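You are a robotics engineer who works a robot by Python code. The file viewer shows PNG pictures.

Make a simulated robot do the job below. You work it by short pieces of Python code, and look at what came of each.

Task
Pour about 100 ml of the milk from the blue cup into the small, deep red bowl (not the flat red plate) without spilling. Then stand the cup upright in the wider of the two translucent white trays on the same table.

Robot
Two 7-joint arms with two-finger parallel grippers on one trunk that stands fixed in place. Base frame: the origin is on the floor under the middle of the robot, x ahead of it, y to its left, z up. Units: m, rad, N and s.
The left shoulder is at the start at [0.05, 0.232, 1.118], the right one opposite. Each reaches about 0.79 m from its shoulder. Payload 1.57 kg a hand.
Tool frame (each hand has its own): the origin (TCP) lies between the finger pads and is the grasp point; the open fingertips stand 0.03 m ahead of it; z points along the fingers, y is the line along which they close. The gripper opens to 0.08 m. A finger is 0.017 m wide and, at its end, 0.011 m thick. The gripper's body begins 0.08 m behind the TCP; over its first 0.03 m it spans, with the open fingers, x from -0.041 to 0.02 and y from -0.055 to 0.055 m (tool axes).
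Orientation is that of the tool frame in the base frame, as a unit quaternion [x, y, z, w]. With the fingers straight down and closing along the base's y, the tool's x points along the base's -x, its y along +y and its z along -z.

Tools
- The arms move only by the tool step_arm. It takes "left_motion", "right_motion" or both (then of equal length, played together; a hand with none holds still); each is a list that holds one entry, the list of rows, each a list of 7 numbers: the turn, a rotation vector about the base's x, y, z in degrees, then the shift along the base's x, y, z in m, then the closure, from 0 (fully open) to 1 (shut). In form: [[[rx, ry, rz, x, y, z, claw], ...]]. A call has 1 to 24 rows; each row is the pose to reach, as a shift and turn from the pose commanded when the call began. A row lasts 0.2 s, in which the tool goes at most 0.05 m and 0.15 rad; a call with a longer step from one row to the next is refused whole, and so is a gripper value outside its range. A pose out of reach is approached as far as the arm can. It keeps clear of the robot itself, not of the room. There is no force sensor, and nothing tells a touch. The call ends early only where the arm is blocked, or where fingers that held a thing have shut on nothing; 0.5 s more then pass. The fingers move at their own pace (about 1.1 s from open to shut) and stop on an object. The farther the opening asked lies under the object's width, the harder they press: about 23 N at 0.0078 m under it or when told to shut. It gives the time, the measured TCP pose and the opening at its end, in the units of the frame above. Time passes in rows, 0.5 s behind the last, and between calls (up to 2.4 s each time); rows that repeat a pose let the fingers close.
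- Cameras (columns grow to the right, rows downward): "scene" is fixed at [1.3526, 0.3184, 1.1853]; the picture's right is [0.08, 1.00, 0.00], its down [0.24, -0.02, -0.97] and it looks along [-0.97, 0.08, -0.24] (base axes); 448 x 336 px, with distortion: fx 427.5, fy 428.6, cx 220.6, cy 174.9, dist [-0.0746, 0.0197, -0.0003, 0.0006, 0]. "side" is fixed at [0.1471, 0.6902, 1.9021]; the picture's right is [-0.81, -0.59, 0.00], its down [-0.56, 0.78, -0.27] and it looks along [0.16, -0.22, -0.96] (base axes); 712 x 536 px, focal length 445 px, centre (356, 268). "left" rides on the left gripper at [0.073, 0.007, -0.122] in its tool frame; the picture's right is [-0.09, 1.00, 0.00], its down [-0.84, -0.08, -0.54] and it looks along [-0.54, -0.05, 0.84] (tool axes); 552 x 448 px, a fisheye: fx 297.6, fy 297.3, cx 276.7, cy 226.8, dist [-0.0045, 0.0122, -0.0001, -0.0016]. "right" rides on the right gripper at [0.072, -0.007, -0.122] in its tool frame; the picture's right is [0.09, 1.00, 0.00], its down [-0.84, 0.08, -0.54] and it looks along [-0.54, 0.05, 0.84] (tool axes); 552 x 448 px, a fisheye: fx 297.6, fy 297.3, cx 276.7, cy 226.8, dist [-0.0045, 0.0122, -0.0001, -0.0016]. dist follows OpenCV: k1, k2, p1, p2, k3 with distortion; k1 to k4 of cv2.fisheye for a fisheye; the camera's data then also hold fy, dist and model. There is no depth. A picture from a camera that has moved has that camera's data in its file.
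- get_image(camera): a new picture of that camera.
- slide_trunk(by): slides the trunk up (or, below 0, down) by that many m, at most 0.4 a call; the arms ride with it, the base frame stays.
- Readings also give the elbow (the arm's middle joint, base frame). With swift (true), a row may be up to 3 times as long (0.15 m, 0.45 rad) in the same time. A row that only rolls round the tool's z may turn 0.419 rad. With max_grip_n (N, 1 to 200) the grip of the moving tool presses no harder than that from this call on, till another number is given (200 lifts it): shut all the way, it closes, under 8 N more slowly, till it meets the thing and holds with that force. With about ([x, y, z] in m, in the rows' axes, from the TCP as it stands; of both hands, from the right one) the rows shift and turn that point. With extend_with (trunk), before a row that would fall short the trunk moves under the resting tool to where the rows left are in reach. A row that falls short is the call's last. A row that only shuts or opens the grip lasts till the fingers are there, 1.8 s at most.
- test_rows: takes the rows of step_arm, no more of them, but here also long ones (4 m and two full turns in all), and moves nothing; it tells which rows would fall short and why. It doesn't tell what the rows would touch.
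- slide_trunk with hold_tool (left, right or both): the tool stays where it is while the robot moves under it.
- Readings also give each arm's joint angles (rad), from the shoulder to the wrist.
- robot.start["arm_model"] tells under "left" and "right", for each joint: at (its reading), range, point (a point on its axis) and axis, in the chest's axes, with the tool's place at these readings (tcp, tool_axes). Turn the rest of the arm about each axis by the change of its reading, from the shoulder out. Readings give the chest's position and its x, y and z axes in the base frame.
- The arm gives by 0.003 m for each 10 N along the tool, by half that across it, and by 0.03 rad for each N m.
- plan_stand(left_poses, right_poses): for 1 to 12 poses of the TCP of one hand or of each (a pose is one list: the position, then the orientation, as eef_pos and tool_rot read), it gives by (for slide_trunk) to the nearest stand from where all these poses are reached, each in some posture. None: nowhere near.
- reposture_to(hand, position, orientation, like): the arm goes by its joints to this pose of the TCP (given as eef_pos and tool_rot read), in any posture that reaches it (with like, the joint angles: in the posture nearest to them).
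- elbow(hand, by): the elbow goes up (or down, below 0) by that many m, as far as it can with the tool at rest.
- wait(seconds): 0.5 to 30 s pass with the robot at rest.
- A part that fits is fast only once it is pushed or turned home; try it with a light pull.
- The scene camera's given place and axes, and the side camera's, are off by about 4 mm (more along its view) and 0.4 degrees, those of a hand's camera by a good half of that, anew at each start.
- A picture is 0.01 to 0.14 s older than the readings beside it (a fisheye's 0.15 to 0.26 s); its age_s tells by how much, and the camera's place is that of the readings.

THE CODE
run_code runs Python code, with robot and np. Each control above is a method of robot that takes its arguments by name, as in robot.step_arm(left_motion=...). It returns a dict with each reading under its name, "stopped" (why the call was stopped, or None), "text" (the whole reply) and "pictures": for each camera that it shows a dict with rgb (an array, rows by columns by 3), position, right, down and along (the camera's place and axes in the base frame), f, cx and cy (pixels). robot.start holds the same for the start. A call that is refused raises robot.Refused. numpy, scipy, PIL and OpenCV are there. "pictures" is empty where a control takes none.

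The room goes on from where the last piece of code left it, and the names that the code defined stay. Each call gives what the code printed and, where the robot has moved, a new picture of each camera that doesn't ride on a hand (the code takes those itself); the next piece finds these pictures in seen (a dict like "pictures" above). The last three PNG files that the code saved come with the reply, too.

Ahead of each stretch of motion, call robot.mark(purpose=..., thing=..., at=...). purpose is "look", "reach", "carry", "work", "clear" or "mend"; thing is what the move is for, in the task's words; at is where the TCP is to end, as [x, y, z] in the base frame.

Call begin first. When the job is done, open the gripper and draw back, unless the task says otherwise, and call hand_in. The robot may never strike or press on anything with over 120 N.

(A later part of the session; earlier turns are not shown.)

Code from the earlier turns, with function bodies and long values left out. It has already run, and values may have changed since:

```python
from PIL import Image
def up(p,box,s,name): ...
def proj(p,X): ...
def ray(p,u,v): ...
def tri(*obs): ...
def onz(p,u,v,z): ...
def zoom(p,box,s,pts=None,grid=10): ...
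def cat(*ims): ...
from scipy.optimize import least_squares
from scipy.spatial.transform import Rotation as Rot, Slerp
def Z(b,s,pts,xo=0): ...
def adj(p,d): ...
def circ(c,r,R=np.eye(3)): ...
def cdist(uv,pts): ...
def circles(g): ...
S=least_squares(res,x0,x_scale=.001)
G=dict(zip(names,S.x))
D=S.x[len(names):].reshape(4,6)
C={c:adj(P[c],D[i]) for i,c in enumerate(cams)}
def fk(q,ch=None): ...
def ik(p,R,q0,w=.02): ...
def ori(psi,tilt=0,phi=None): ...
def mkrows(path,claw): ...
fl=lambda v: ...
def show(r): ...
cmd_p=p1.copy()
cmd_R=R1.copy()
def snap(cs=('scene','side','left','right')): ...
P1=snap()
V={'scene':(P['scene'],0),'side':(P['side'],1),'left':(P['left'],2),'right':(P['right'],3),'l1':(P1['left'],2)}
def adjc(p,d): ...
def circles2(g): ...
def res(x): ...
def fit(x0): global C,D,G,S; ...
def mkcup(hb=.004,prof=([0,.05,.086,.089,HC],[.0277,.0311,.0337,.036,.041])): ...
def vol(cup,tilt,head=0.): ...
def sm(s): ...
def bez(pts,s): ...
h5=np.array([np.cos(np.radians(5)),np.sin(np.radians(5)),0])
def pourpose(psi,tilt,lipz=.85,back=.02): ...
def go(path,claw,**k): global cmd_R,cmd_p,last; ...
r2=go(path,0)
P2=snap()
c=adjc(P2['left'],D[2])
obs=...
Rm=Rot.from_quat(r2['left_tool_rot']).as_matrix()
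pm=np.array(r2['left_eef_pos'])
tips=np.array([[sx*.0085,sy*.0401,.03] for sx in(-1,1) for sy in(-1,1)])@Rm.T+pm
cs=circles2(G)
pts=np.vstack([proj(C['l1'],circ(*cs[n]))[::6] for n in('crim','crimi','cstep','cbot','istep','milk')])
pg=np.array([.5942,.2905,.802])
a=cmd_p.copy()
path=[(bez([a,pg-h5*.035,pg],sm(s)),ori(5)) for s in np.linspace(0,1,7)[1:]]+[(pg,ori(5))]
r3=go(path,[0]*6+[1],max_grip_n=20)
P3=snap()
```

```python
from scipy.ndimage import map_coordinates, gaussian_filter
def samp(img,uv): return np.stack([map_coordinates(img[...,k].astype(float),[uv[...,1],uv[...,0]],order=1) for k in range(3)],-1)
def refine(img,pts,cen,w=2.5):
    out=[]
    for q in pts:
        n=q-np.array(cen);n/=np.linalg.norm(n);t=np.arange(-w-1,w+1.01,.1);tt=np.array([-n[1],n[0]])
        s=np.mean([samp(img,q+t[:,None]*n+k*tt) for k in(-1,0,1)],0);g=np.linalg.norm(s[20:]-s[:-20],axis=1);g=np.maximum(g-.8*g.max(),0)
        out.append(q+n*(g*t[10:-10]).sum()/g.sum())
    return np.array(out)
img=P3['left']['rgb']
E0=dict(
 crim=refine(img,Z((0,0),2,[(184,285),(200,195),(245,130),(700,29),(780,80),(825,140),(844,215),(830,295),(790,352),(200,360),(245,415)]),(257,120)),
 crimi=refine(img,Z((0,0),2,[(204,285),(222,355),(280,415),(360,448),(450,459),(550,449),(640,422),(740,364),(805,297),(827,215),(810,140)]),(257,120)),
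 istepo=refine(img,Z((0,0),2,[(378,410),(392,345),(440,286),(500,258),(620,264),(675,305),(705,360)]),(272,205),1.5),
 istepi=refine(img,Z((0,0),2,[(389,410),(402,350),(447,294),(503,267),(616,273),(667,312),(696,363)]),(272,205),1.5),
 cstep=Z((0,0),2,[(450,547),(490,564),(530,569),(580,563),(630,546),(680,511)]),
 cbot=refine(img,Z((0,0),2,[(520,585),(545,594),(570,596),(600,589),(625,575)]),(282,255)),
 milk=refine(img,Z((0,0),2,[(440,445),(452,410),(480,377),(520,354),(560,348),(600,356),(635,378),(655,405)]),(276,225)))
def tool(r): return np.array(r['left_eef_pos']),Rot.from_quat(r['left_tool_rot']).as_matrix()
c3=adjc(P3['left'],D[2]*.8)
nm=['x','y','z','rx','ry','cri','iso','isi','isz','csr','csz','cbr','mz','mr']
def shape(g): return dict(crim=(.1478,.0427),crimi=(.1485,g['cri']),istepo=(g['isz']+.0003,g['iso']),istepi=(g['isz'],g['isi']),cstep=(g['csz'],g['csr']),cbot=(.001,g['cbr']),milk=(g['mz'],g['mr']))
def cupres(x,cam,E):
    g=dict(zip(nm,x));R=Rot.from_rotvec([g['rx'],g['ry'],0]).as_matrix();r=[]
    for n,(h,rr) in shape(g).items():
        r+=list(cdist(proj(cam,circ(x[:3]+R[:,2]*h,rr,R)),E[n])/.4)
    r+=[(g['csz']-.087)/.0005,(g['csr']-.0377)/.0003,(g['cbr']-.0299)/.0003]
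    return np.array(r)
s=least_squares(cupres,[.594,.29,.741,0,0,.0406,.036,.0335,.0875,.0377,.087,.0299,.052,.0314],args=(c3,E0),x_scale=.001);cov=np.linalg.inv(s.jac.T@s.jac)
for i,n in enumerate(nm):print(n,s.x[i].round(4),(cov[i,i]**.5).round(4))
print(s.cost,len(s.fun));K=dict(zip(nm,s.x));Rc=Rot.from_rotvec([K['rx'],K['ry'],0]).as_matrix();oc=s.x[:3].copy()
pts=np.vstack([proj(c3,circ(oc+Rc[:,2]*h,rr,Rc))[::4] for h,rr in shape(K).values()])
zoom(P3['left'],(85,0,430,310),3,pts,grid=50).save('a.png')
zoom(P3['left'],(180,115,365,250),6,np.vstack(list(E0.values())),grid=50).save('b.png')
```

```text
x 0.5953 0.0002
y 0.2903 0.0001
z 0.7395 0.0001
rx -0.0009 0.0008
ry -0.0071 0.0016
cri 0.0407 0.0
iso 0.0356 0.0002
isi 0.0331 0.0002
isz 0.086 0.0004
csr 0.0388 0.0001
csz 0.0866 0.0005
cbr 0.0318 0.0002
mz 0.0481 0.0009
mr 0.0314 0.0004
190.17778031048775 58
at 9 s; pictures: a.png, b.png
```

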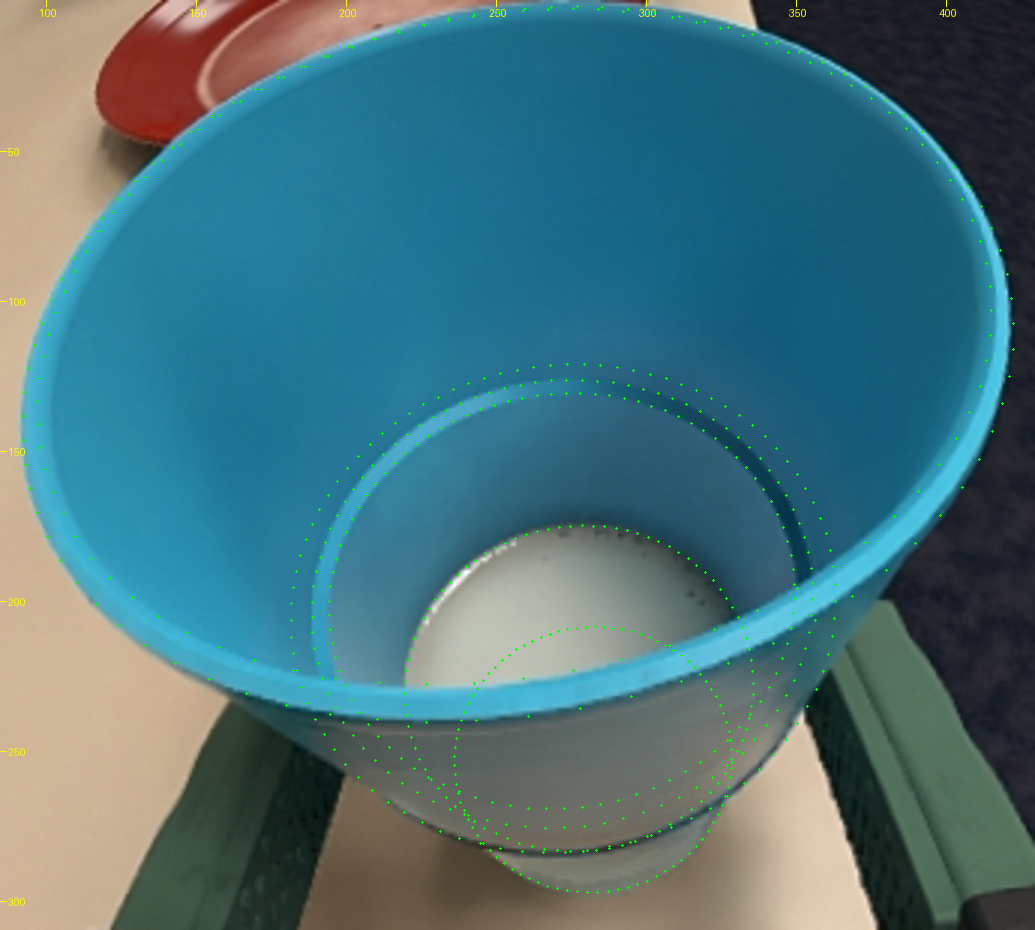

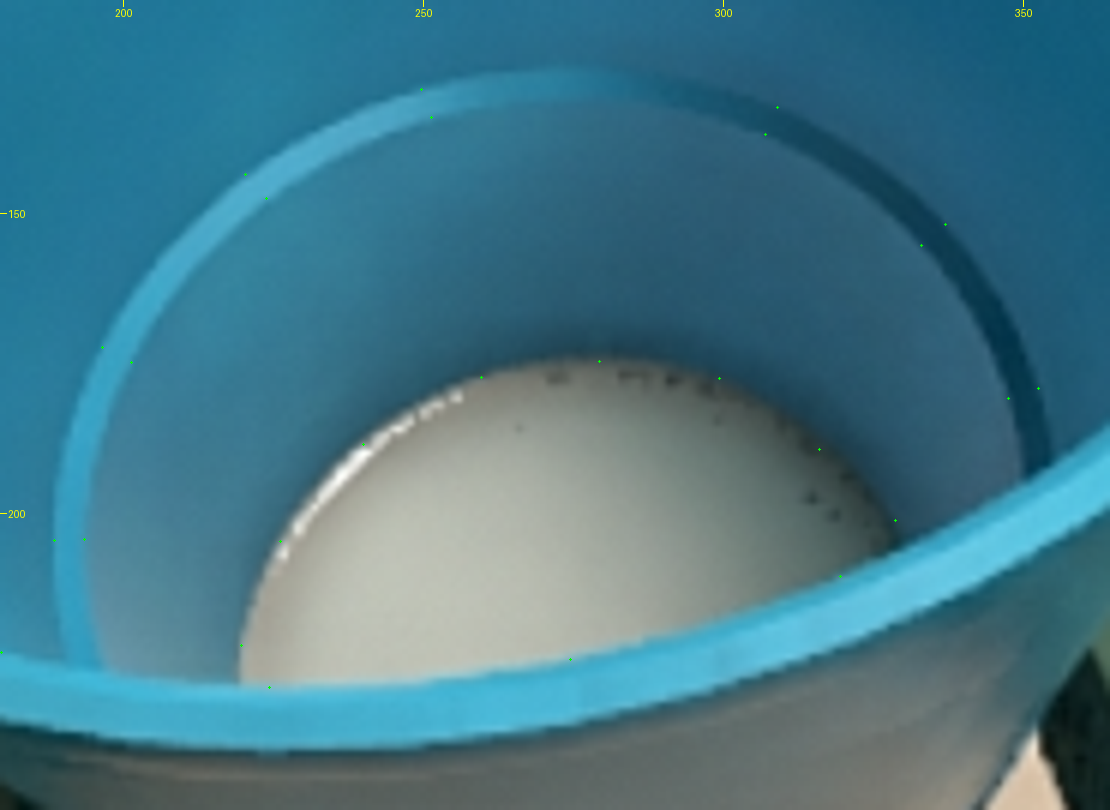

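```python
cat(zoom(P2['scene'],(140,212,205,312),9),zoom(P3['scene'],(140,212,205,312),9)).save('a.png')
cat(zoom(P2['side'],(280,130,335,200),10),zoom(P3['side'],(280,130,335,200),10)).save('b.png')
nm=['x','y','z','rx','ry','cri','iso','isi','isz','csr','csz','cbr','mz','mr','e1','e2','e3','e4']
Rz5=Rot.from_euler('z',5,degrees=True).as_matrix()
def ell(g,n):
    e=g[dict(crim='e1',crimi='e1',istepo='e2',istepi='e2',cstep='e2',milk='e3',cbot='e4')[n]];return np.diag([1+e,1-e,1])
def cupres(x,cam,E):
    g=dict(zip(nm,x));R=Rot.from_rotvec([g['rx'],g['ry'],0]).as_matrix()@Rz5;r=[]
    for n,(h,rr) in shape(g).items():
        r+=list(cdist(proj(cam,circ(x[:3]+R[:,2]*h,rr,R@ell(g,n))),E[n])/.4)
    r+=[(g['csz']-.087)/.0005,(g['csr']-.0377)/.0003,(g['cbr']-.0299)/.0003,(g['e3']-g['e2'])/.015]
    return np.array(r)
s=least_squares(cupres,[.594,.29,.741,0,0,.0406,.036,.0335,.0875,.0377,.087,.0299,.052,.0314,0,0,0,0],args=(c3,E0),x_scale=.001);cov=np.linalg.inv(s.jac.T@s.jac)
for i,n in enumerate(nm):print(n,s.x[i].round(4),(cov[i,i]**.5).round(4))
print(s.cost,len(s.fun))
```

```text
x 0.5922 0.0005
y 0.2901 0.0001
z 0.7411 0.0002
rx 0.0006 0.0008
ry 0.0156 0.0035
cri 0.0407 0.0
iso 0.0353 0.0004
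isi 0.0328 0.0004
isz 0.0866 0.0007
csr 0.0379 0.0002
csz 0.0871 0.0005
cbr 0.0298 0.0003
mz 0.0489 0.0023
mr 0.0318 0.0011
e1 0.0334 0.0032
e2 0.0098 0.0044
e3 0.0201 0.0112
e4 -0.0132 0.0163
106.47015493188341 59
at 9 s; pictures: a.png, b.png
```

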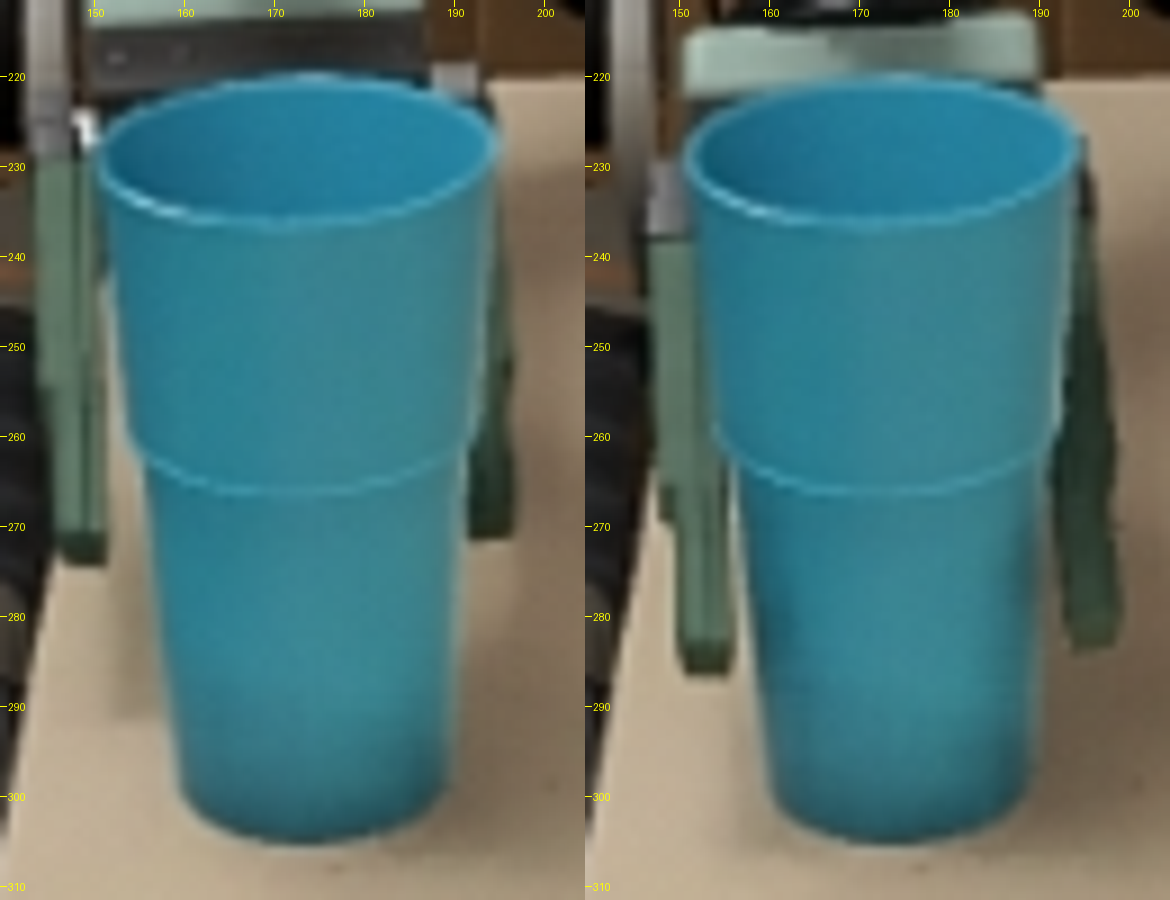

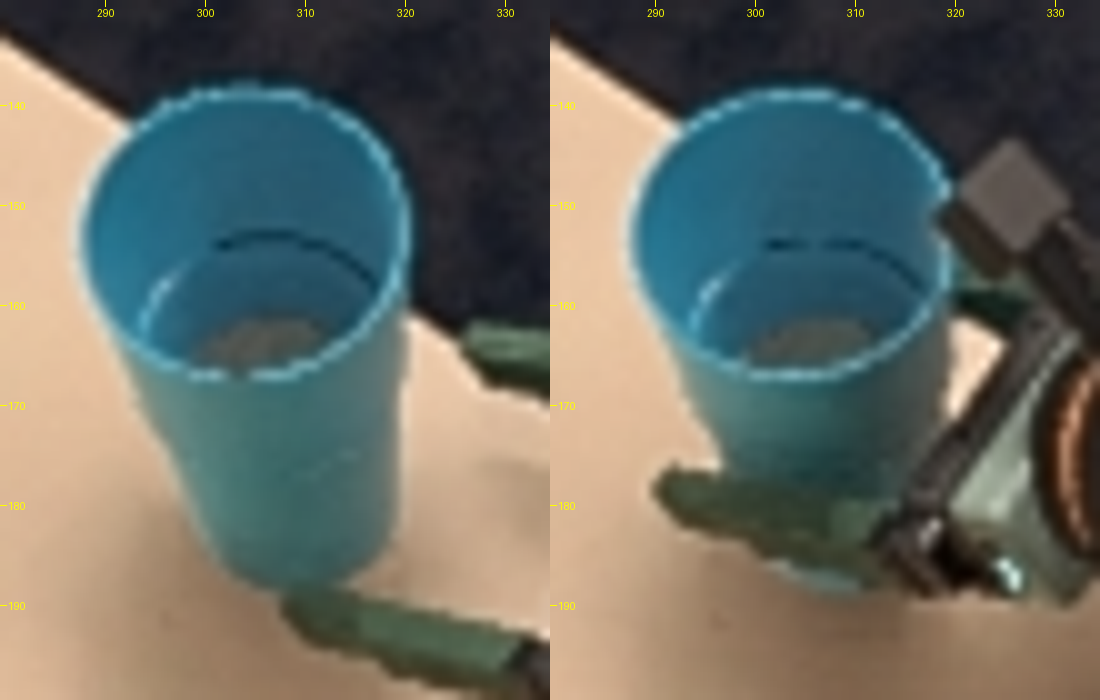

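```python
BOWL=np.array([.4148,.4958]);ZT=.7408;UPL=ZT+.1485-.8028;RL=.0427;PSI=50
pt3,Rt3=tool(r3)
# points of cup and hand in the tool frame
cp=np.vstack([circ((pt3[0],pt3[1],ZT+h),.0299+(.0427-.0299)*h/.1485)[::15] for h in np.linspace(0,.1485,12)]);body=[(cp-pt3)@Rt3]
g=np.array(np.meshgrid([-.011,.011],[-.052,.052],np.linspace(-.08,.03,12))).reshape(3,-1).T;body.append(g)
body.append(np.array(np.meshgrid(np.linspace(-.041,.02,5),[-.056,0,.056],np.linspace(-.12,-.08,4))).reshape(3,-1).T)
body.append(np.vstack([circ((0,0,z),.04)[::30] for z in np.linspace(-.25,-.12,6)]))
body.append(np.array(np.meshgrid([.055,.1],[-.01,.025],[-.15,-.11])).reshape(3,-1).T);body=np.vstack(body)
def clear(p,R):
    X=body@R.T+p;rr=np.hypot(*(X[:,:2]-BOWL).T);db=np.hypot(np.maximum(rr-.077,0),np.maximum(X[:,2]-.815,0)).min()
    dt=np.sqrt(np.maximum(X[:,0]-.507,0)**2+np.maximum(.385-X[:,1],0)**2+np.maximum(X[:,2]-.785,0)**2).min()
    return round(db,3),round(dt,3),round(X[:,2].min()-ZT,3)
def pp(t): return pourpose(PSI,t,np.interp(t,[30,60,70,82],[.93,.869,.859,.849]),.01)
pe,Re=pp(62);a=cmd_p.copy();N=20;path=[]
for s in np.linspace(0,1,N+1)[1:]:
    path.append((bez([a,a+[0,0,.09],pe+[.02,-.03,.025],pe],sm(s)),ori(5+(PSI-5)*sm(np.clip((s-.1)/.65,0,1)),62*sm(np.clip((s-.25)/.75,0,1)))))
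def chk(path):
    pr,Rr=cmd_p,cmd_R
    for p,R in path:
        print(np.round(p,3),round(np.linalg.norm(p-pr),3),round(Rot.from_matrix(R@Rr.T).magnitude(),3),clear(p,R));pr,Rr=p,R
chk(path+[pp(t) for t in(66,70,75,80,84)])
print(robot.test_rows(left_motion=mkrows(path+[pp(t) for t in(70,78,86)],1))['text'])
```

```text
[0.594 0.291 0.804] 0.002 0.0 (np.float64(0.095), np.float64(0.056), np.float64(0.001))
[0.594 0.291 0.809] 0.005 0.0 (np.float64(0.096), np.float64(0.059), np.float64(0.007))
[0.593 0.292 0.817] 0.008 0.013 (np.float64(0.099), np.float64(0.065), np.float64(0.015))
[0.592 0.294 0.827] 0.01 0.037 (np.float64(0.103), np.float64(0.073), np.float64(0.024))
[0.589 0.298 0.838] 0.012 0.056 (np.float64(0.106), np.float64(0.082), np.float64(0.035))
[0.585 0.304 0.848] 0.013 0.072 (np.float64(0.108), np.float64(0.083), np.float64(0.045))
[0.579 0.312 0.858] 0.014 0.091 (np.float64(0.108), np.float64(0.076), np.float64(0.053))
[0.571 0.322 0.866] 0.015 0.107 (np.float64(0.107), np.float64(0.069), np.float64(0.06))
[0.562 0.334 0.872] 0.016 0.119 (np.float64(0.1), np.float64(0.061), np.float64(0.065))
[0.553 0.348 0.876] 0.017 0.127 (np.float64(0.086), np.float64(0.052), np.float64(0.068))
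[0.543 0.362 0.879] 0.017 0.129 (np.float64(0.073), np.float64(0.045), np.float64(0.069))
[0.533 0.375 0.879] 0.017 0.128 (np.float64(0.059), np.float64(0.039), np.float64(0.07))
[0.524 0.388 0.878] 0.016 0.122 (np.float64(0.047), np.float64(0.034), np.float64(0.07))
[0.516 0.399 0.876] 0.014 0.112 (np.float64(0.036), np.float64(0.031), np.float64(0.069))
[0.509 0.408 0.874] 0.012 0.101 (np.float64(0.027), np.float64(0.03), np.float64(0.069))
[0.504 0.416 0.871] 0.009 0.091 (np.float64(0.02), np.float64(0.029), np.float64(0.068))
[0.501 0.421 0.868] 0.007 0.077 (np.float64(0.014), np.float64(0.026), np.float64(0.068))
[0.498 0.425 0.866] 0.005 0.06 (np.float64(0.009), np.float64(0.023), np.float64(0.067))
[0.497 0.427 0.865] 0.003 0.039 (np.float64(0.007), np.float64(0.021), np.float64(0.066))
[0.496 0.427 0.864] 0.001 0.014 (np.float64(0.006), np.float64(0.021), np.float64(0.065))
[0.496 0.427 0.867] 0.003 0.07 (np.float64(0.008), np.float64(0.024), np.float64(0.068))
[0.496 0.428 0.87 ] 0.003 0.07 (np.float64(0.009), np.float64(0.027), np.float64(0.071))
[0.495 0.429 0.874] 0.004 0.087 (np.float64(0.012), np.float64(0.033), np.float64(0.076))
[0.493 0.43  0.878] 0.004 0.087 (np.float64(0.014), np.float64(0.038), np.float64(0.081))
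[0.492 0.431 0.882] 0.005 0.07 (np.float64(0.017), np.float64(0.044), np.float64(0.087))
every row is in reach
at 9 s; pictures: scene, side
```

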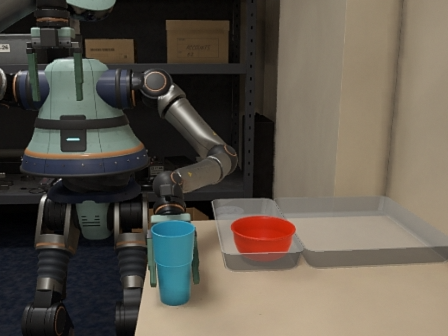

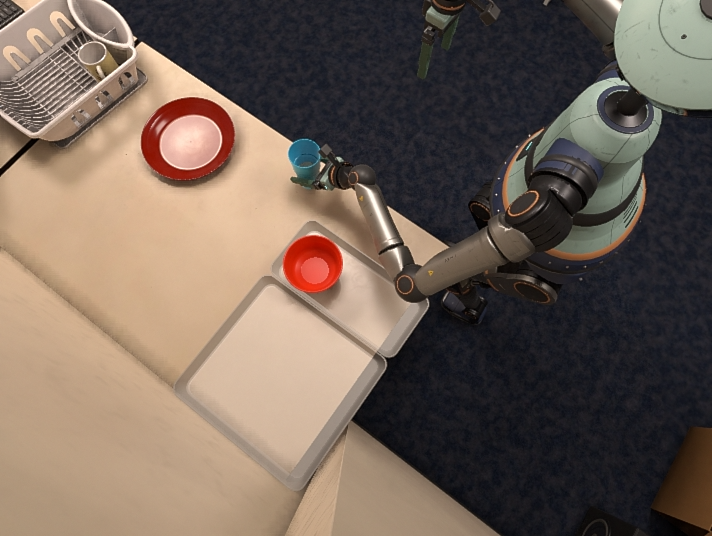

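```python
def pp(t): return pourpose(PSI,t,np.interp(t,[30,60,70,82],[.94,.878,.865,.85]),.01)
pe,Re=pp(62);a=cmd_p.copy();N=20;path=[]
for s in np.linspace(0,1,N+1)[1:]:
    path.append((bez([a,a+[0,0,.09],pe+[.02,-.03,.02],pe],sm(s)),ori(5+(PSI-5)*sm(np.clip((s-.1)/.65,0,1)),62*sm(np.clip((s-.25)/.75,0,1)))))
robot.mark(purpose='carry',thing='blue cup to the red bowl',at=fl(pe))
r4=go(path,1,max_grip_n=13);P4=snap()
zoom(P4['left'],(0,0,552,448),2,grid=50).save('a.png')
cat(zoom(P4['scene'],(160,150,310,290),5),zoom(P4['side'],(260,170,400,310),5)).save('b.png')
zoom(P4['right'],(380,60,552,260),4).save('c.png')
```

```text
time: 13.1
left_eef_pos: [0.4959, 0.4276, 0.8724]
left_tool_rot: [0.589, 0.538, 0.55, 0.247]
left_opening: 0.0692
left_joint angles: [-0.188, 0.66, 0.073, 2.019, -0.166, -0.721, -1.117]
left_elbow: [0.025, 0.4158, 0.8857]
left joints allow a turn about the tool's z of: [2.793, -1.92]
trunk travel left (down, up): [-0.286, 0.157]
chest position: [-0.0005, 0.0006, 1.1185] stopped: None
err [-0.0004  0.0002 -0.0001] [-0.19  0.17 -0.01]
at 13 s; pictures: scene, side, a.png, b.png, c.png
```

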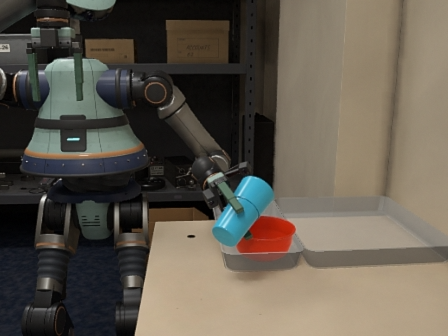

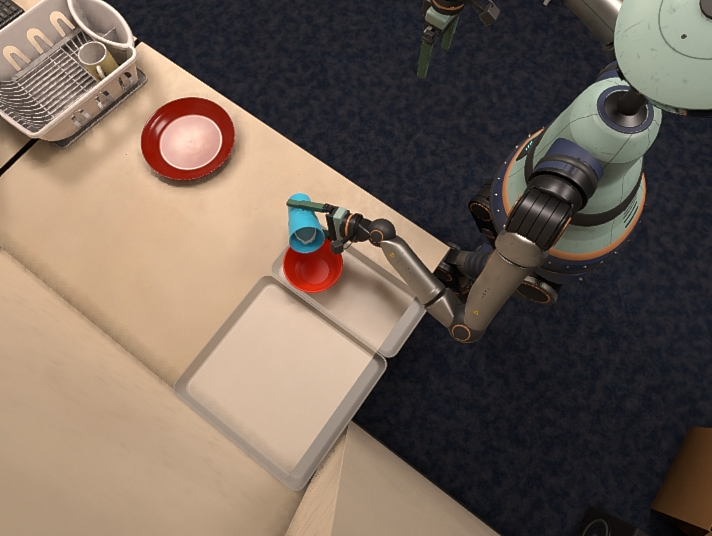

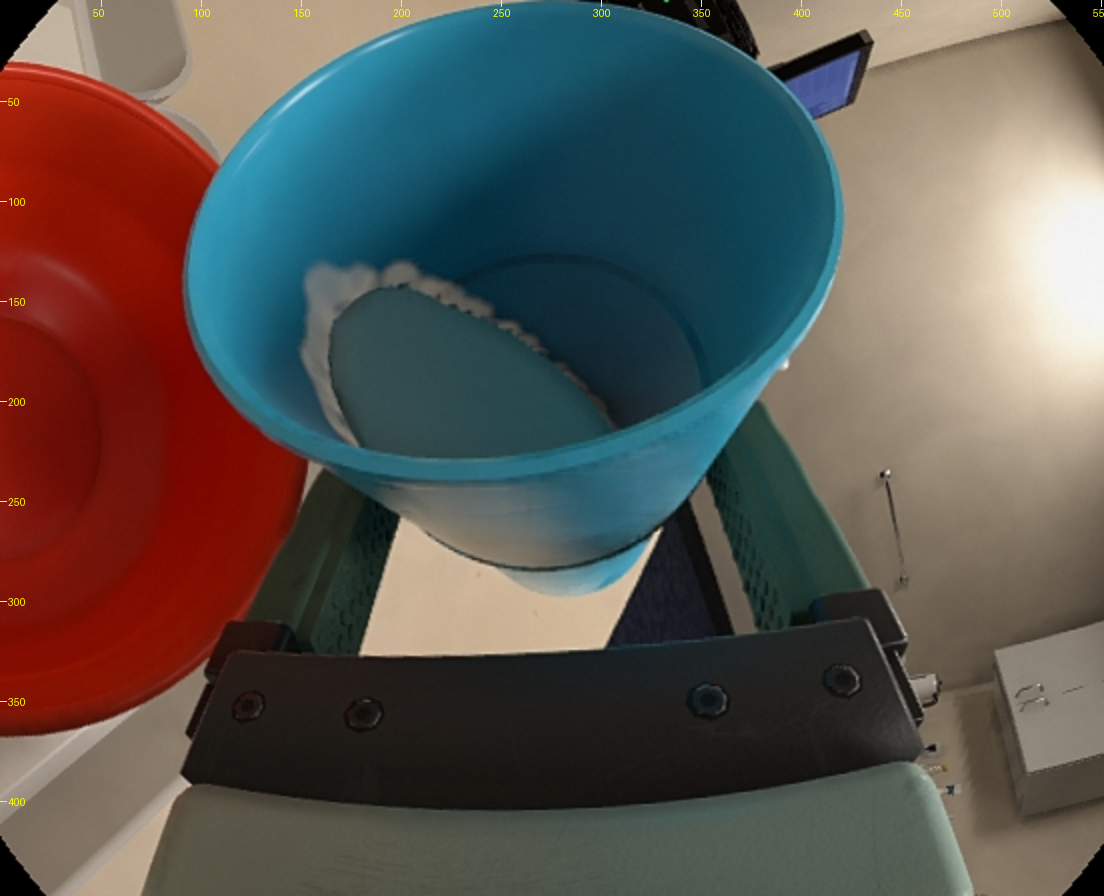

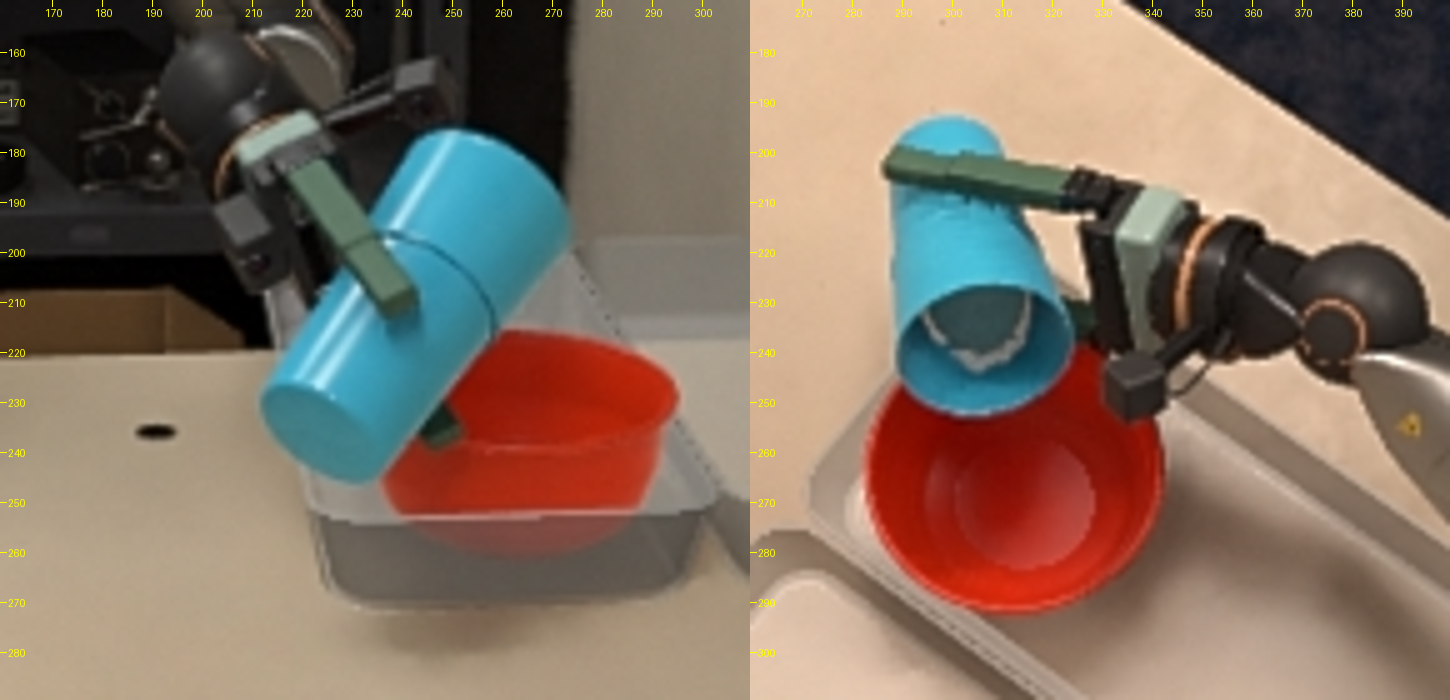

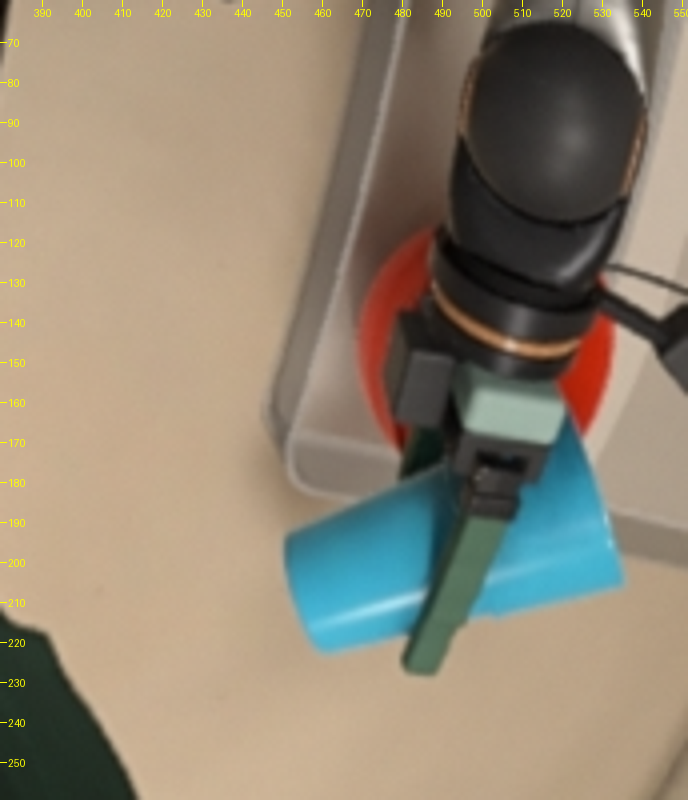

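```python
K=dict(zip(nm,s.x)) if hasattr(s,'x') else None
oc=np.array([.5935,.2902,.741]);Rc=Rot.from_rotvec([0,.007,0]).as_matrix()@Rz5
def camM(p): return np.stack([p['right'],p['down'],p['along']],1)
HC=.1485;prof=([0,.0865,.0875,HC],[.0277,.0331,.0355,.0407]);hs=np.linspace(.004,HC,500);rs_=np.interp(hs,*prof)
SC=np.diag([1.025,.975,1])
def upc(p): return Rc.T@camM(P3['left'])@camM(p).T@np.array([0,0,1.])   # world up in the cup frame
def vlev(t,lev):
    d=np.clip((hs*np.cos(t)-lev)/np.sin(t)/rs_,-1,1);return (rs_**2*(np.arccos(d)-d*np.sqrt(1-d*d))).sum()*(hs[1]-hs[0])*1e6
from scipy.optimize import brentq
def outline(u,Vml):
    t=np.arccos(u[2]);lev=brentq(lambda l:vlev(t,l)-Vml,-.06,.2);a0=np.arctan2(u[1],u[0])
    c=(lev-hs*u[2])/np.sin(t)/rs_;ok=np.abs(c)<=1;an=np.arccos(c[ok]);h=hs[ok];r=rs_[ok]
    X=np.vstack([np.stack([r*np.cos(a0+an),r*np.sin(a0+an),h],1),np.stack([r*np.cos(a0-an),r*np.sin(a0-an),h],1)[::-1]])
    return proj(c3,X@SC@Rc.T+oc),lev-(HC*np.cos(t)-rs_[-1]*np.sin(t))
def ov(p,vols,box=(80,100,330,245),sc=5):
    from PIL import ImageDraw
    q=dict(p);q['rgb']=(255*(p['rgb']/255.)**.7).astype(np.uint8);im=zoom(q,box,sc,grid=20);d=ImageDraw.Draw(im);u=upc(p)
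    for v,col in zip(vols,['red','lime','yellow','magenta']):
        o,hd=outline(u,v);print(v,col,'head',round(hd,4))
        for a,b in np.vstack([o[::8],o[len(o)//2-8:len(o)//2+8]]):
            x=(a-box[0]+.5)*sc;y=(b-box[1]+.5)*sc;d.ellipse([x-1,y-1,x+1,y+1],fill=col)
    print('tilt',np.degrees(np.arccos(u[2])),u.round(3));return im
P4b=snap(('left',))
ov(P4b['left'],[110,130,150]).save('a.png')
c=adjc(P4b['left'],D[2]*.8);cs=circles2(G)
pt,Rt=tool(r4);lip=Rt@Rt3.T@(oc+Rc@[0,.042,HC]-pt3)+pt;print('lip',lip)
zoom(P4b['left'],(0,0,552,448),2,np.vstack([proj(c,circ(*cs[n]))[::4] for n in('brim','bflat')]+[proj(c,[np.r_[lip[:2],z] for z in np.linspace(.75,lip[2],15)])]),grid=50).save('b.png')
```

```text
110 red head -0.015
130 lime head -0.0119
150 yellow head -0.0089
tilt 61.90013124845519 [-0.006 -0.882  0.471]
lip [0.42238388 0.49018796 0.87552066]
at 14 s; pictures: a.png, b.png
```

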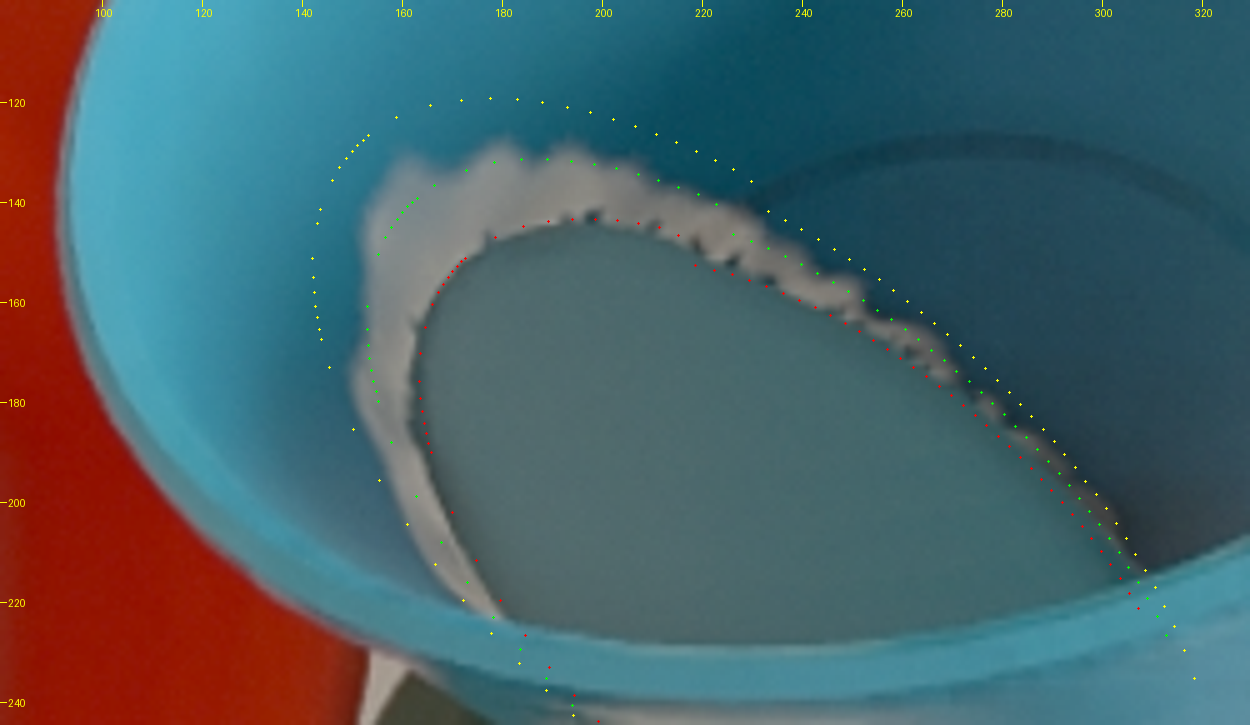

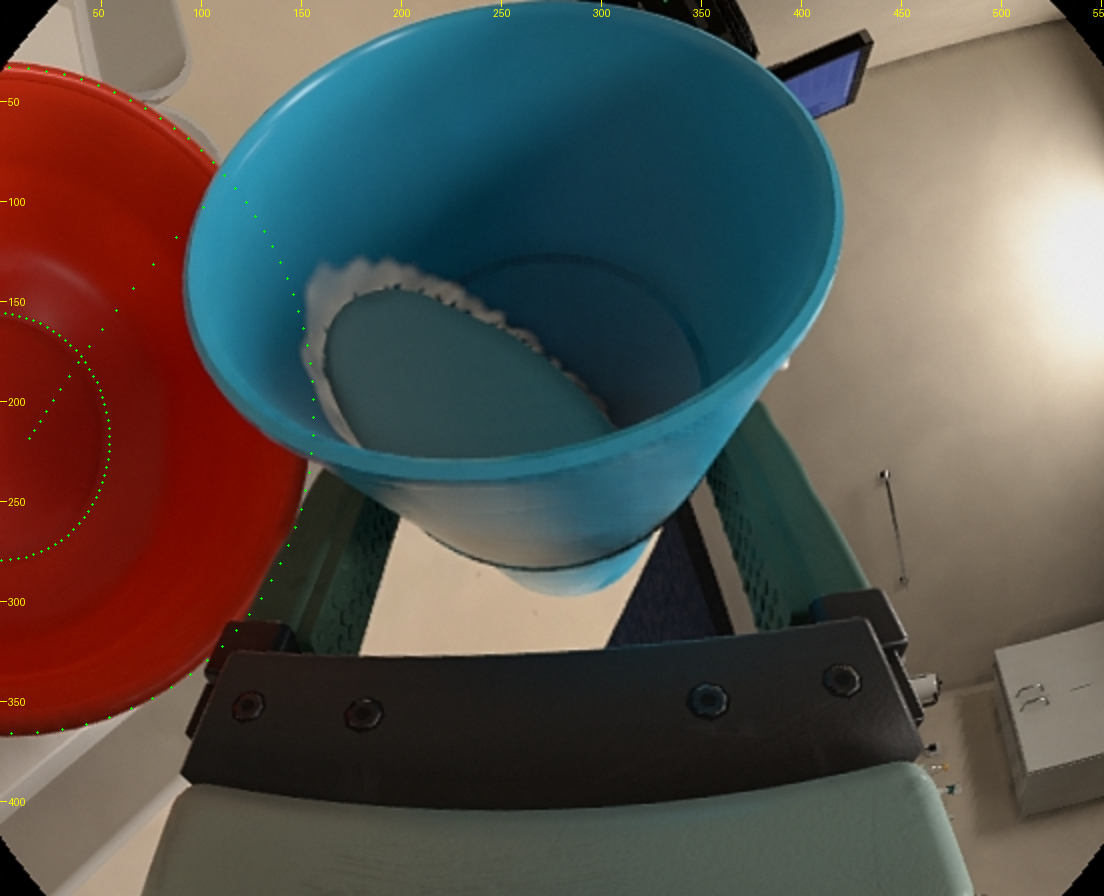

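```python
from PIL import ImageDraw
P4c=snap(('left','side'))
ov(P4c['left'],[110,120,130]).save('a.png')
def vup(h): return (np.pi*rs_**2*(hs<h)).sum()*(hs[1]-hs[0])*1e6
def ring(h,cam=None,sc=None):
    return proj(c3 if cam is None else cam,circ((0,0,h),np.interp(h,*prof))@(SC if sc is None else sc)@Rc.T+oc)
for n,h in(('crimi',HC),('istepi',.0865),('istepo',.0875)):print(n,cdist(ring(h),E0[n]).round(1))
for h in(.046,.048,.05,.052,.054):print(h,round(vup(h)),cdist(ring(h),E0['milk']).round(1))
m1=[o[2] for o in obs if o[:2]==('l1','milk')][0];s1=[o[2] for o in obs if o[:2]==('l1','istep')][0]
print('step',cdist(proj(C['l1'],circ((G['cx'],G['cy'],G['zt']+.087),.0343)),s1).round(1))
for h in(.046,.048,.05,.052,.054):print(h,cdist(proj(C['l1'],circ((G['cx'],G['cy'],G['zt']+h),np.interp(h,*prof))),m1).round(1))
zoom(P3['left'],(180,115,365,250),6,np.vstack([ring(h)[::5] for h in(.0865,.0875,.05,.004)]),grid=50).save('b.png')
```

```text
110 red head -0.015
120 lime head -0.0134
130 yellow head -0.0119
tilt 61.90013124845519 [-0.006 -0.882  0.471]
crimi [-3.9 -1.4  0.3  1.   1.5  1.4  0.7 -0.1  3.   1.2 -0.4]
istepi [ 1.1 -0.6 -1.6 -2.4 -1.7 -0.6  0.9]
istepo [ 0.2 -0.9 -1.6 -2.7 -2.2 -1.1  0.1]
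0.046 114 [3.8 3.6 3.2 3.2 2.8 3.6 2.  4. ]
0.048 119 [2.5 2.  1.3 1.2 0.8 1.8 0.4 2.7]
0.05 125 [ 1.1  0.3 -0.6 -0.8 -1.2 -0.1 -1.2  1.4]
0.052 131 [-0.2 -1.3 -2.6 -2.9 -3.3 -2.1 -2.9  0.1]
0.054 137 [-1.5 -3.  -4.6 -5.1 -5.5 -4.  -4.5 -1.1]
step [0.2 0.7 0.7 0.4 0.3 0.6 0.3 0.7 0.3]
0.046 [1.7 2.4 2.8 2.8 3.2 3.4 2.9 2.4 2.  1.8]
0.048 [1.3 1.8 2.1 2.  2.4 2.5 2.1 1.6 1.4 1.3]
0.05 [0.8 1.2 1.4 1.2 1.5 1.7 1.3 0.9 0.8 0.8]
0.052 [0.4 0.6 0.6 0.4 0.7 0.8 0.4 0.2 0.2 0.3]
0.054 [-0.1  0.  -0.1 -0.4 -0.2 -0.  -0.4 -0.6 -0.4 -0.2]
at 14 s; pictures: a.png, b.png
```

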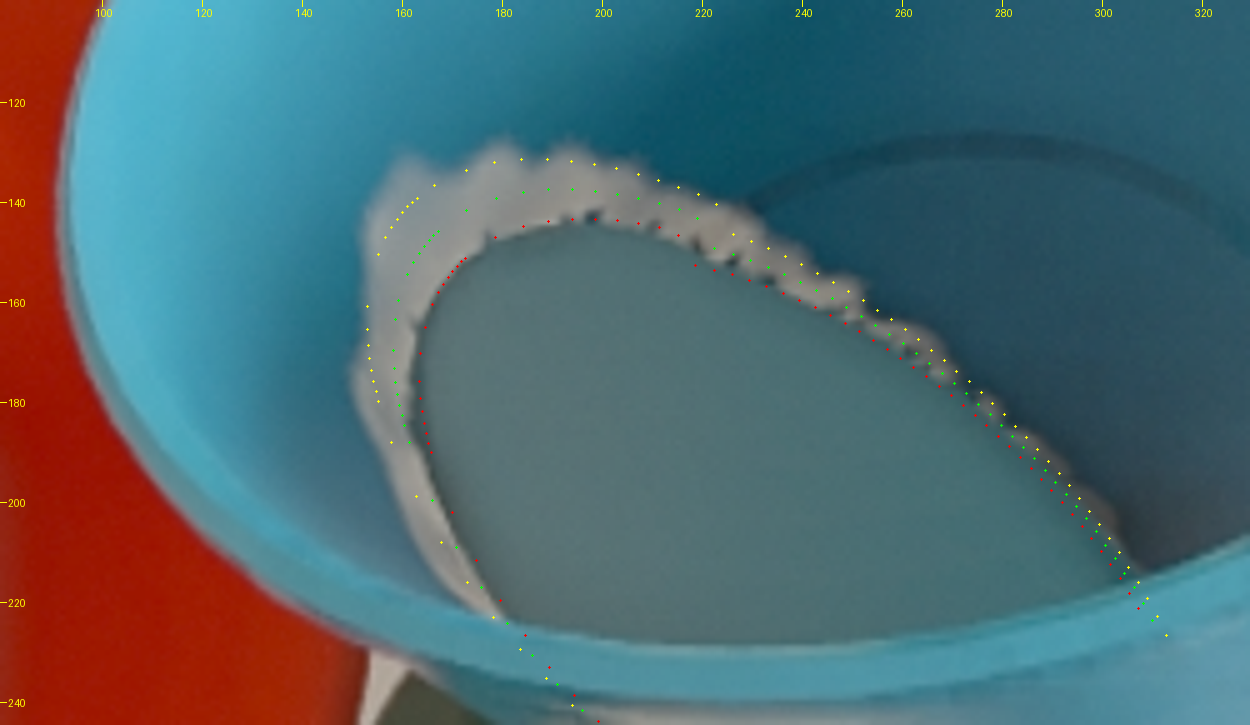

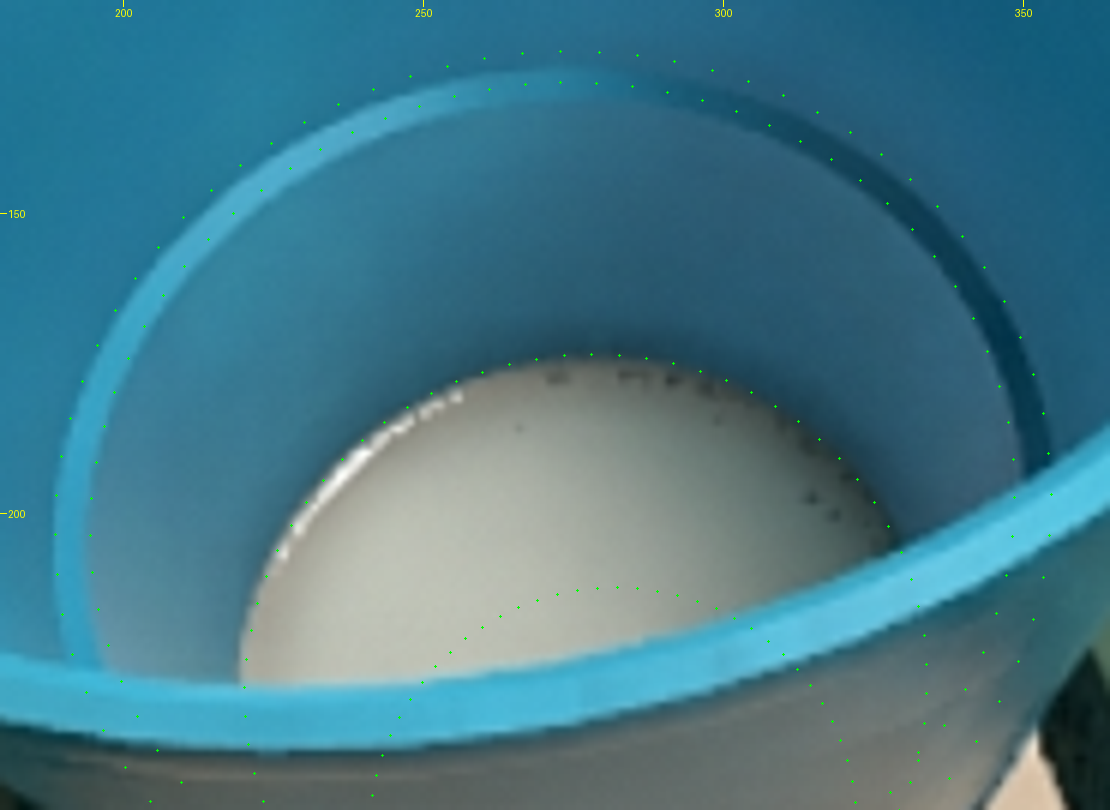

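```python
ims=[];Q=[]
for i in range(6):
    r=robot.get_image(camera='left');p=r['pictures']['left'];Q.append(p);print(r.get('time'),r['text'][:60],p['age_s'])
    q=dict(p);q['rgb']=(255*(p['rgb']/255.)**.7).astype(np.uint8);ims.append(zoom(q,(140,115,315,235),3,grid=20))
o=Image.new('RGB',(1575,720));o.paste(cat(*ims[:3]),(0,0));o.paste(cat(*ims[3:]),(0,360));o.save('a.png')
```

```text
None taken 0.181
None taken 0.181
None taken 0.181
None taken 0.181
None taken 0.181
None taken 0.181
at 14 s; pictures: a.png
```

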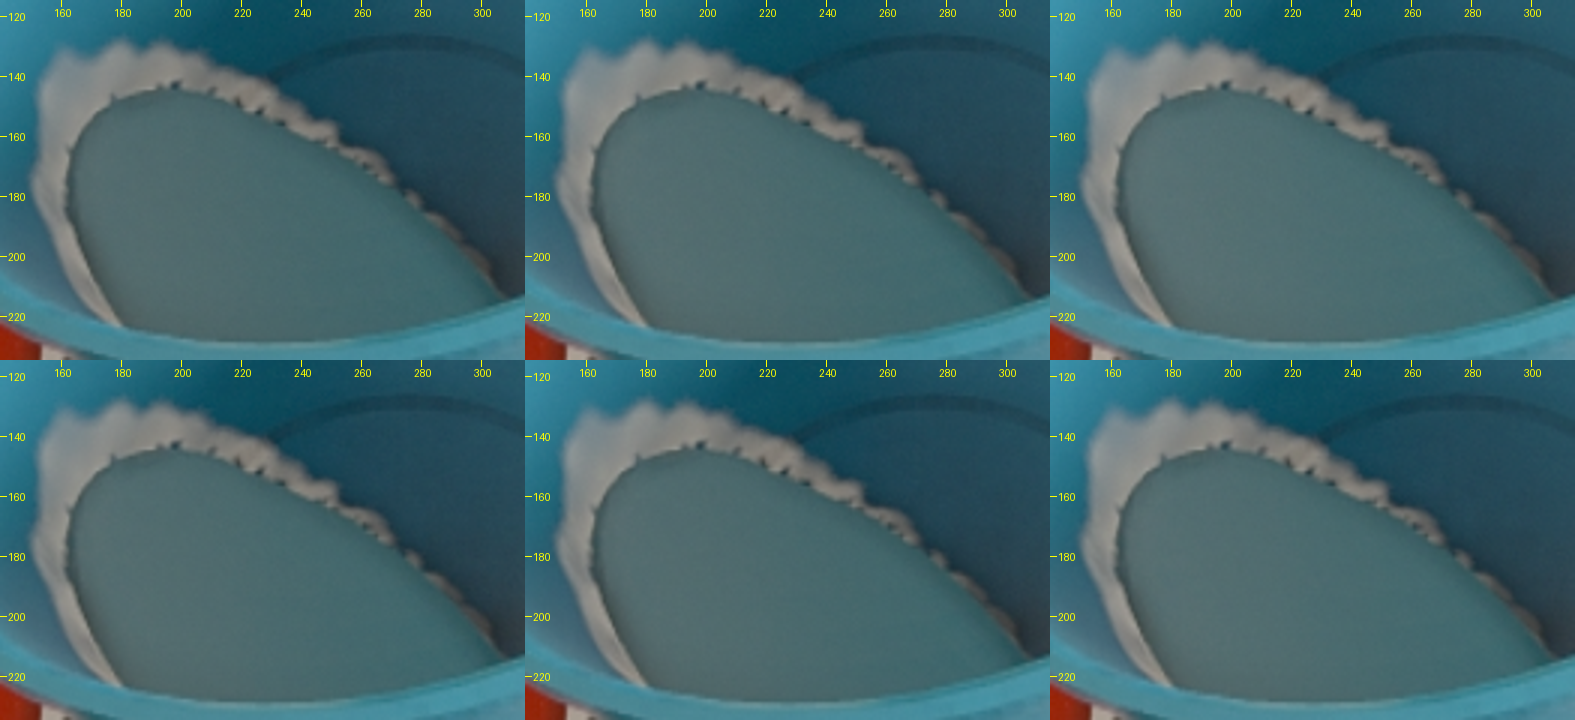

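```python
ol=Z((80,100),5,[(503,618),(465,560),(430,490),(410,420),(413,350),(435,295),(480,250),(540,227),(620,222),(690,245),(780,285),(860,325),(940,380),(1020,450),(1090,525),(1135,578)])
oc0=oc.copy()
def setprof(pr,hb=.004):
    global prof,hs,rs_
    prof=pr;hs=np.linspace(hb,HC,500);rs_=np.interp(hs,*prof)
for name,pr in dict(step=([0,.0865,.0875,HC],[.0277,.0331,.0355,.0407]),c37=([0,HC],[.0277,.037]),c385=([0,HC],[.027,.0385]),c40=([0,HC],[.0262,.04]),kink=([0,.0865,HC],[.0277,.0331,.0407])).items():
  for e in(0,.02):
    SC=np.diag([1+e*0,1-e,1]);setprof(pr);u=upc(P4b['left'])
    Vs=np.arange(95,150,1.);er=[np.sqrt((cdist(outline(u,v)[0],ol)**2).mean()) for v in Vs];i=int(np.argmin(er))
    H=np.arange(.044,.058,.0005);e2=[np.sqrt((cdist(ring(h),E0['milk'])**2).mean()) for h in H];j=int(np.argmin(e2))
    print(name,e,'tilted',Vs[i],round(er[i],2),'upright',round(H[j],4),round(vup(H[j])),round(e2[j],2),'left at 78/80/82/84:',[round(vlev(np.radians(t),HC*np.cos(np.radians(t))-rs_[-1]*np.sin(np.radians(t)))) for t in(78,80,82,84)])
    print('   ',cdist(outline(u,Vs[i])[0],ol).round(1))
```

```text
step 0 tilted 111.0 1.59 upright 0.05 125 0.62 left at 78/80/82/84: [39, 23, 10, 1]
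    [ 0.4  0.3  0.3  0.1 -0.9 -2.  -1.7 -0.7  0.7  3.   2.4  2.2  1.8  1.4
  1.4  2.2]
step 0.02 tilted 113.0 1.55 upright 0.0505 127 0.7 left at 78/80/82/84: [39, 23, 10, 1]
    [ 1.5  1.5  1.5  1.1 -0.4 -2.  -2.6 -2.1 -0.7  1.1  1.3  1.4  1.2  1.1
  1.4  2.4]
c37 0 tilted 128.0 4.06 upright 0.05 125 0.62 left at 78/80/82/84: [56, 38, 22, 9]
    [ 6.7  6.7  6.6  6.1  3.9  1.4 -1.1 -2.4 -2.1 -3.7 -4.4 -3.4 -2.9 -2.4
 -1.8 -0.5]
c37 0.02 tilted 129.0 4.9 upright 0.0505 127 0.7 left at 78/80/82/84: [56, 38, 22, 9]
    [ 7.9  8.   8.1  7.5  5.3  2.8 -0.9 -2.9 -2.9 -4.6 -5.1 -3.9 -3.2 -2.5
 -1.6 -0.2]
c385 0 tilted 121.0 2.68 upright 0.0495 122 0.62 left at 78/80/82/84: [48, 31, 16, 5]
    [ 4.8  4.8  4.7  4.2  2.4  0.4 -1.1 -1.5 -0.7 -2.2 -2.8 -1.8 -1.3 -0.9
 -0.3  0.9]
c385 0.02 tilted 123.0 3.5 upright 0.05 122 0.69 left at 78/80/82/84: [48, 31, 16, 5]
    [ 5.9  5.9  5.8  5.3  3.1  0.7 -1.8 -2.7 -2.1 -3.4 -3.9 -2.6 -1.8 -1.2
 -0.3  1.1]
c40 0 tilted 115.0 1.63 upright 0.05 119 0.63 left at 78/80/82/84: [40, 24, 11, 1]
    [ 3.   2.7  2.5  1.9  0.2 -1.4 -1.9 -1.3  0.1 -1.1 -1.6 -0.5  0.   0.4
  0.9  2.1]
c40 0.02 tilted 116.0 2.36 upright 0.05 119 0.7 left at 78/80/82/84: [40, 24, 11, 1]
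    [ 4.2  4.1  3.9  3.4  1.5 -0.6 -2.  -1.9 -0.8 -2.  -2.3 -1.  -0.3  0.3
  1.1  2.4]
kink 0 tilted 120.0 2.15 upright 0.05 125 0.62 left at 78/80/82/84: [37, 21, 8, 1]
    [ 4.8  4.2  3.5  2.5  0.2 -1.7 -2.1 -1.1  0.7 -0.2 -1.5 -0.9 -0.8 -0.8
 -0.4  0.7]
kink 0.02 tilted 121.0 2.83 upright 0.0505 127 0.7 left at 78/80/82/84: [37, 21, 8, 1]
    [ 6.   5.5  4.9  3.9  1.6 -0.9 -2.3 -1.8 -0.2 -1.1 -2.1 -1.5 -1.1 -0.8
 -0.2  1. ]
at 14 s; pictures: none, as the robot has not moved
```

```python
setprof(([0,.0865,.0875,HC],[.0277,.0331,.0355,.0407]));SC=np.diag([1,.99,1.])
ts=[63,65,67.3,69.5,71.3,72.8,74.1,75.3,76.4,77.5,78.5,79.4,80]
robot.mark(purpose='work',thing='pour the milk into the red bowl',at=fl(pp(80)[0]))
r5=go([pp(t) for t in ts],1);P5=snap(('left','side','scene'))
zoom(P5['left'],(0,0,552,448),2,grid=50).save('a.png')
cat(zoom(P5['scene'],(160,150,310,290),5),zoom(P5['side'],(260,170,400,310),5)).save('b.png')
```

```text
time: 16.4
left_eef_pos: [0.4942, 0.43, 0.8802]
left_tool_rot: [0.492, 0.555, 0.562, 0.366]
left_opening: 0.0692
left_joint angles: [-0.232, 0.475, 0.194, 1.967, -0.243, -0.419, -0.977]
left_elbow: [0.0073, 0.3689, 0.8601]
left joints allow a turn about the tool's z of: [3.316, -2.094]
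trunk travel left (down, up): [-0.286, 0.157]
chest position: [-0.0005, 0.0006, 1.1185] stopped: None
err [0.0008 0.0002 0.0007] [ 0.24  0.11 -0.07]
at 17 s; pictures: scene, side, a.png, b.png
```

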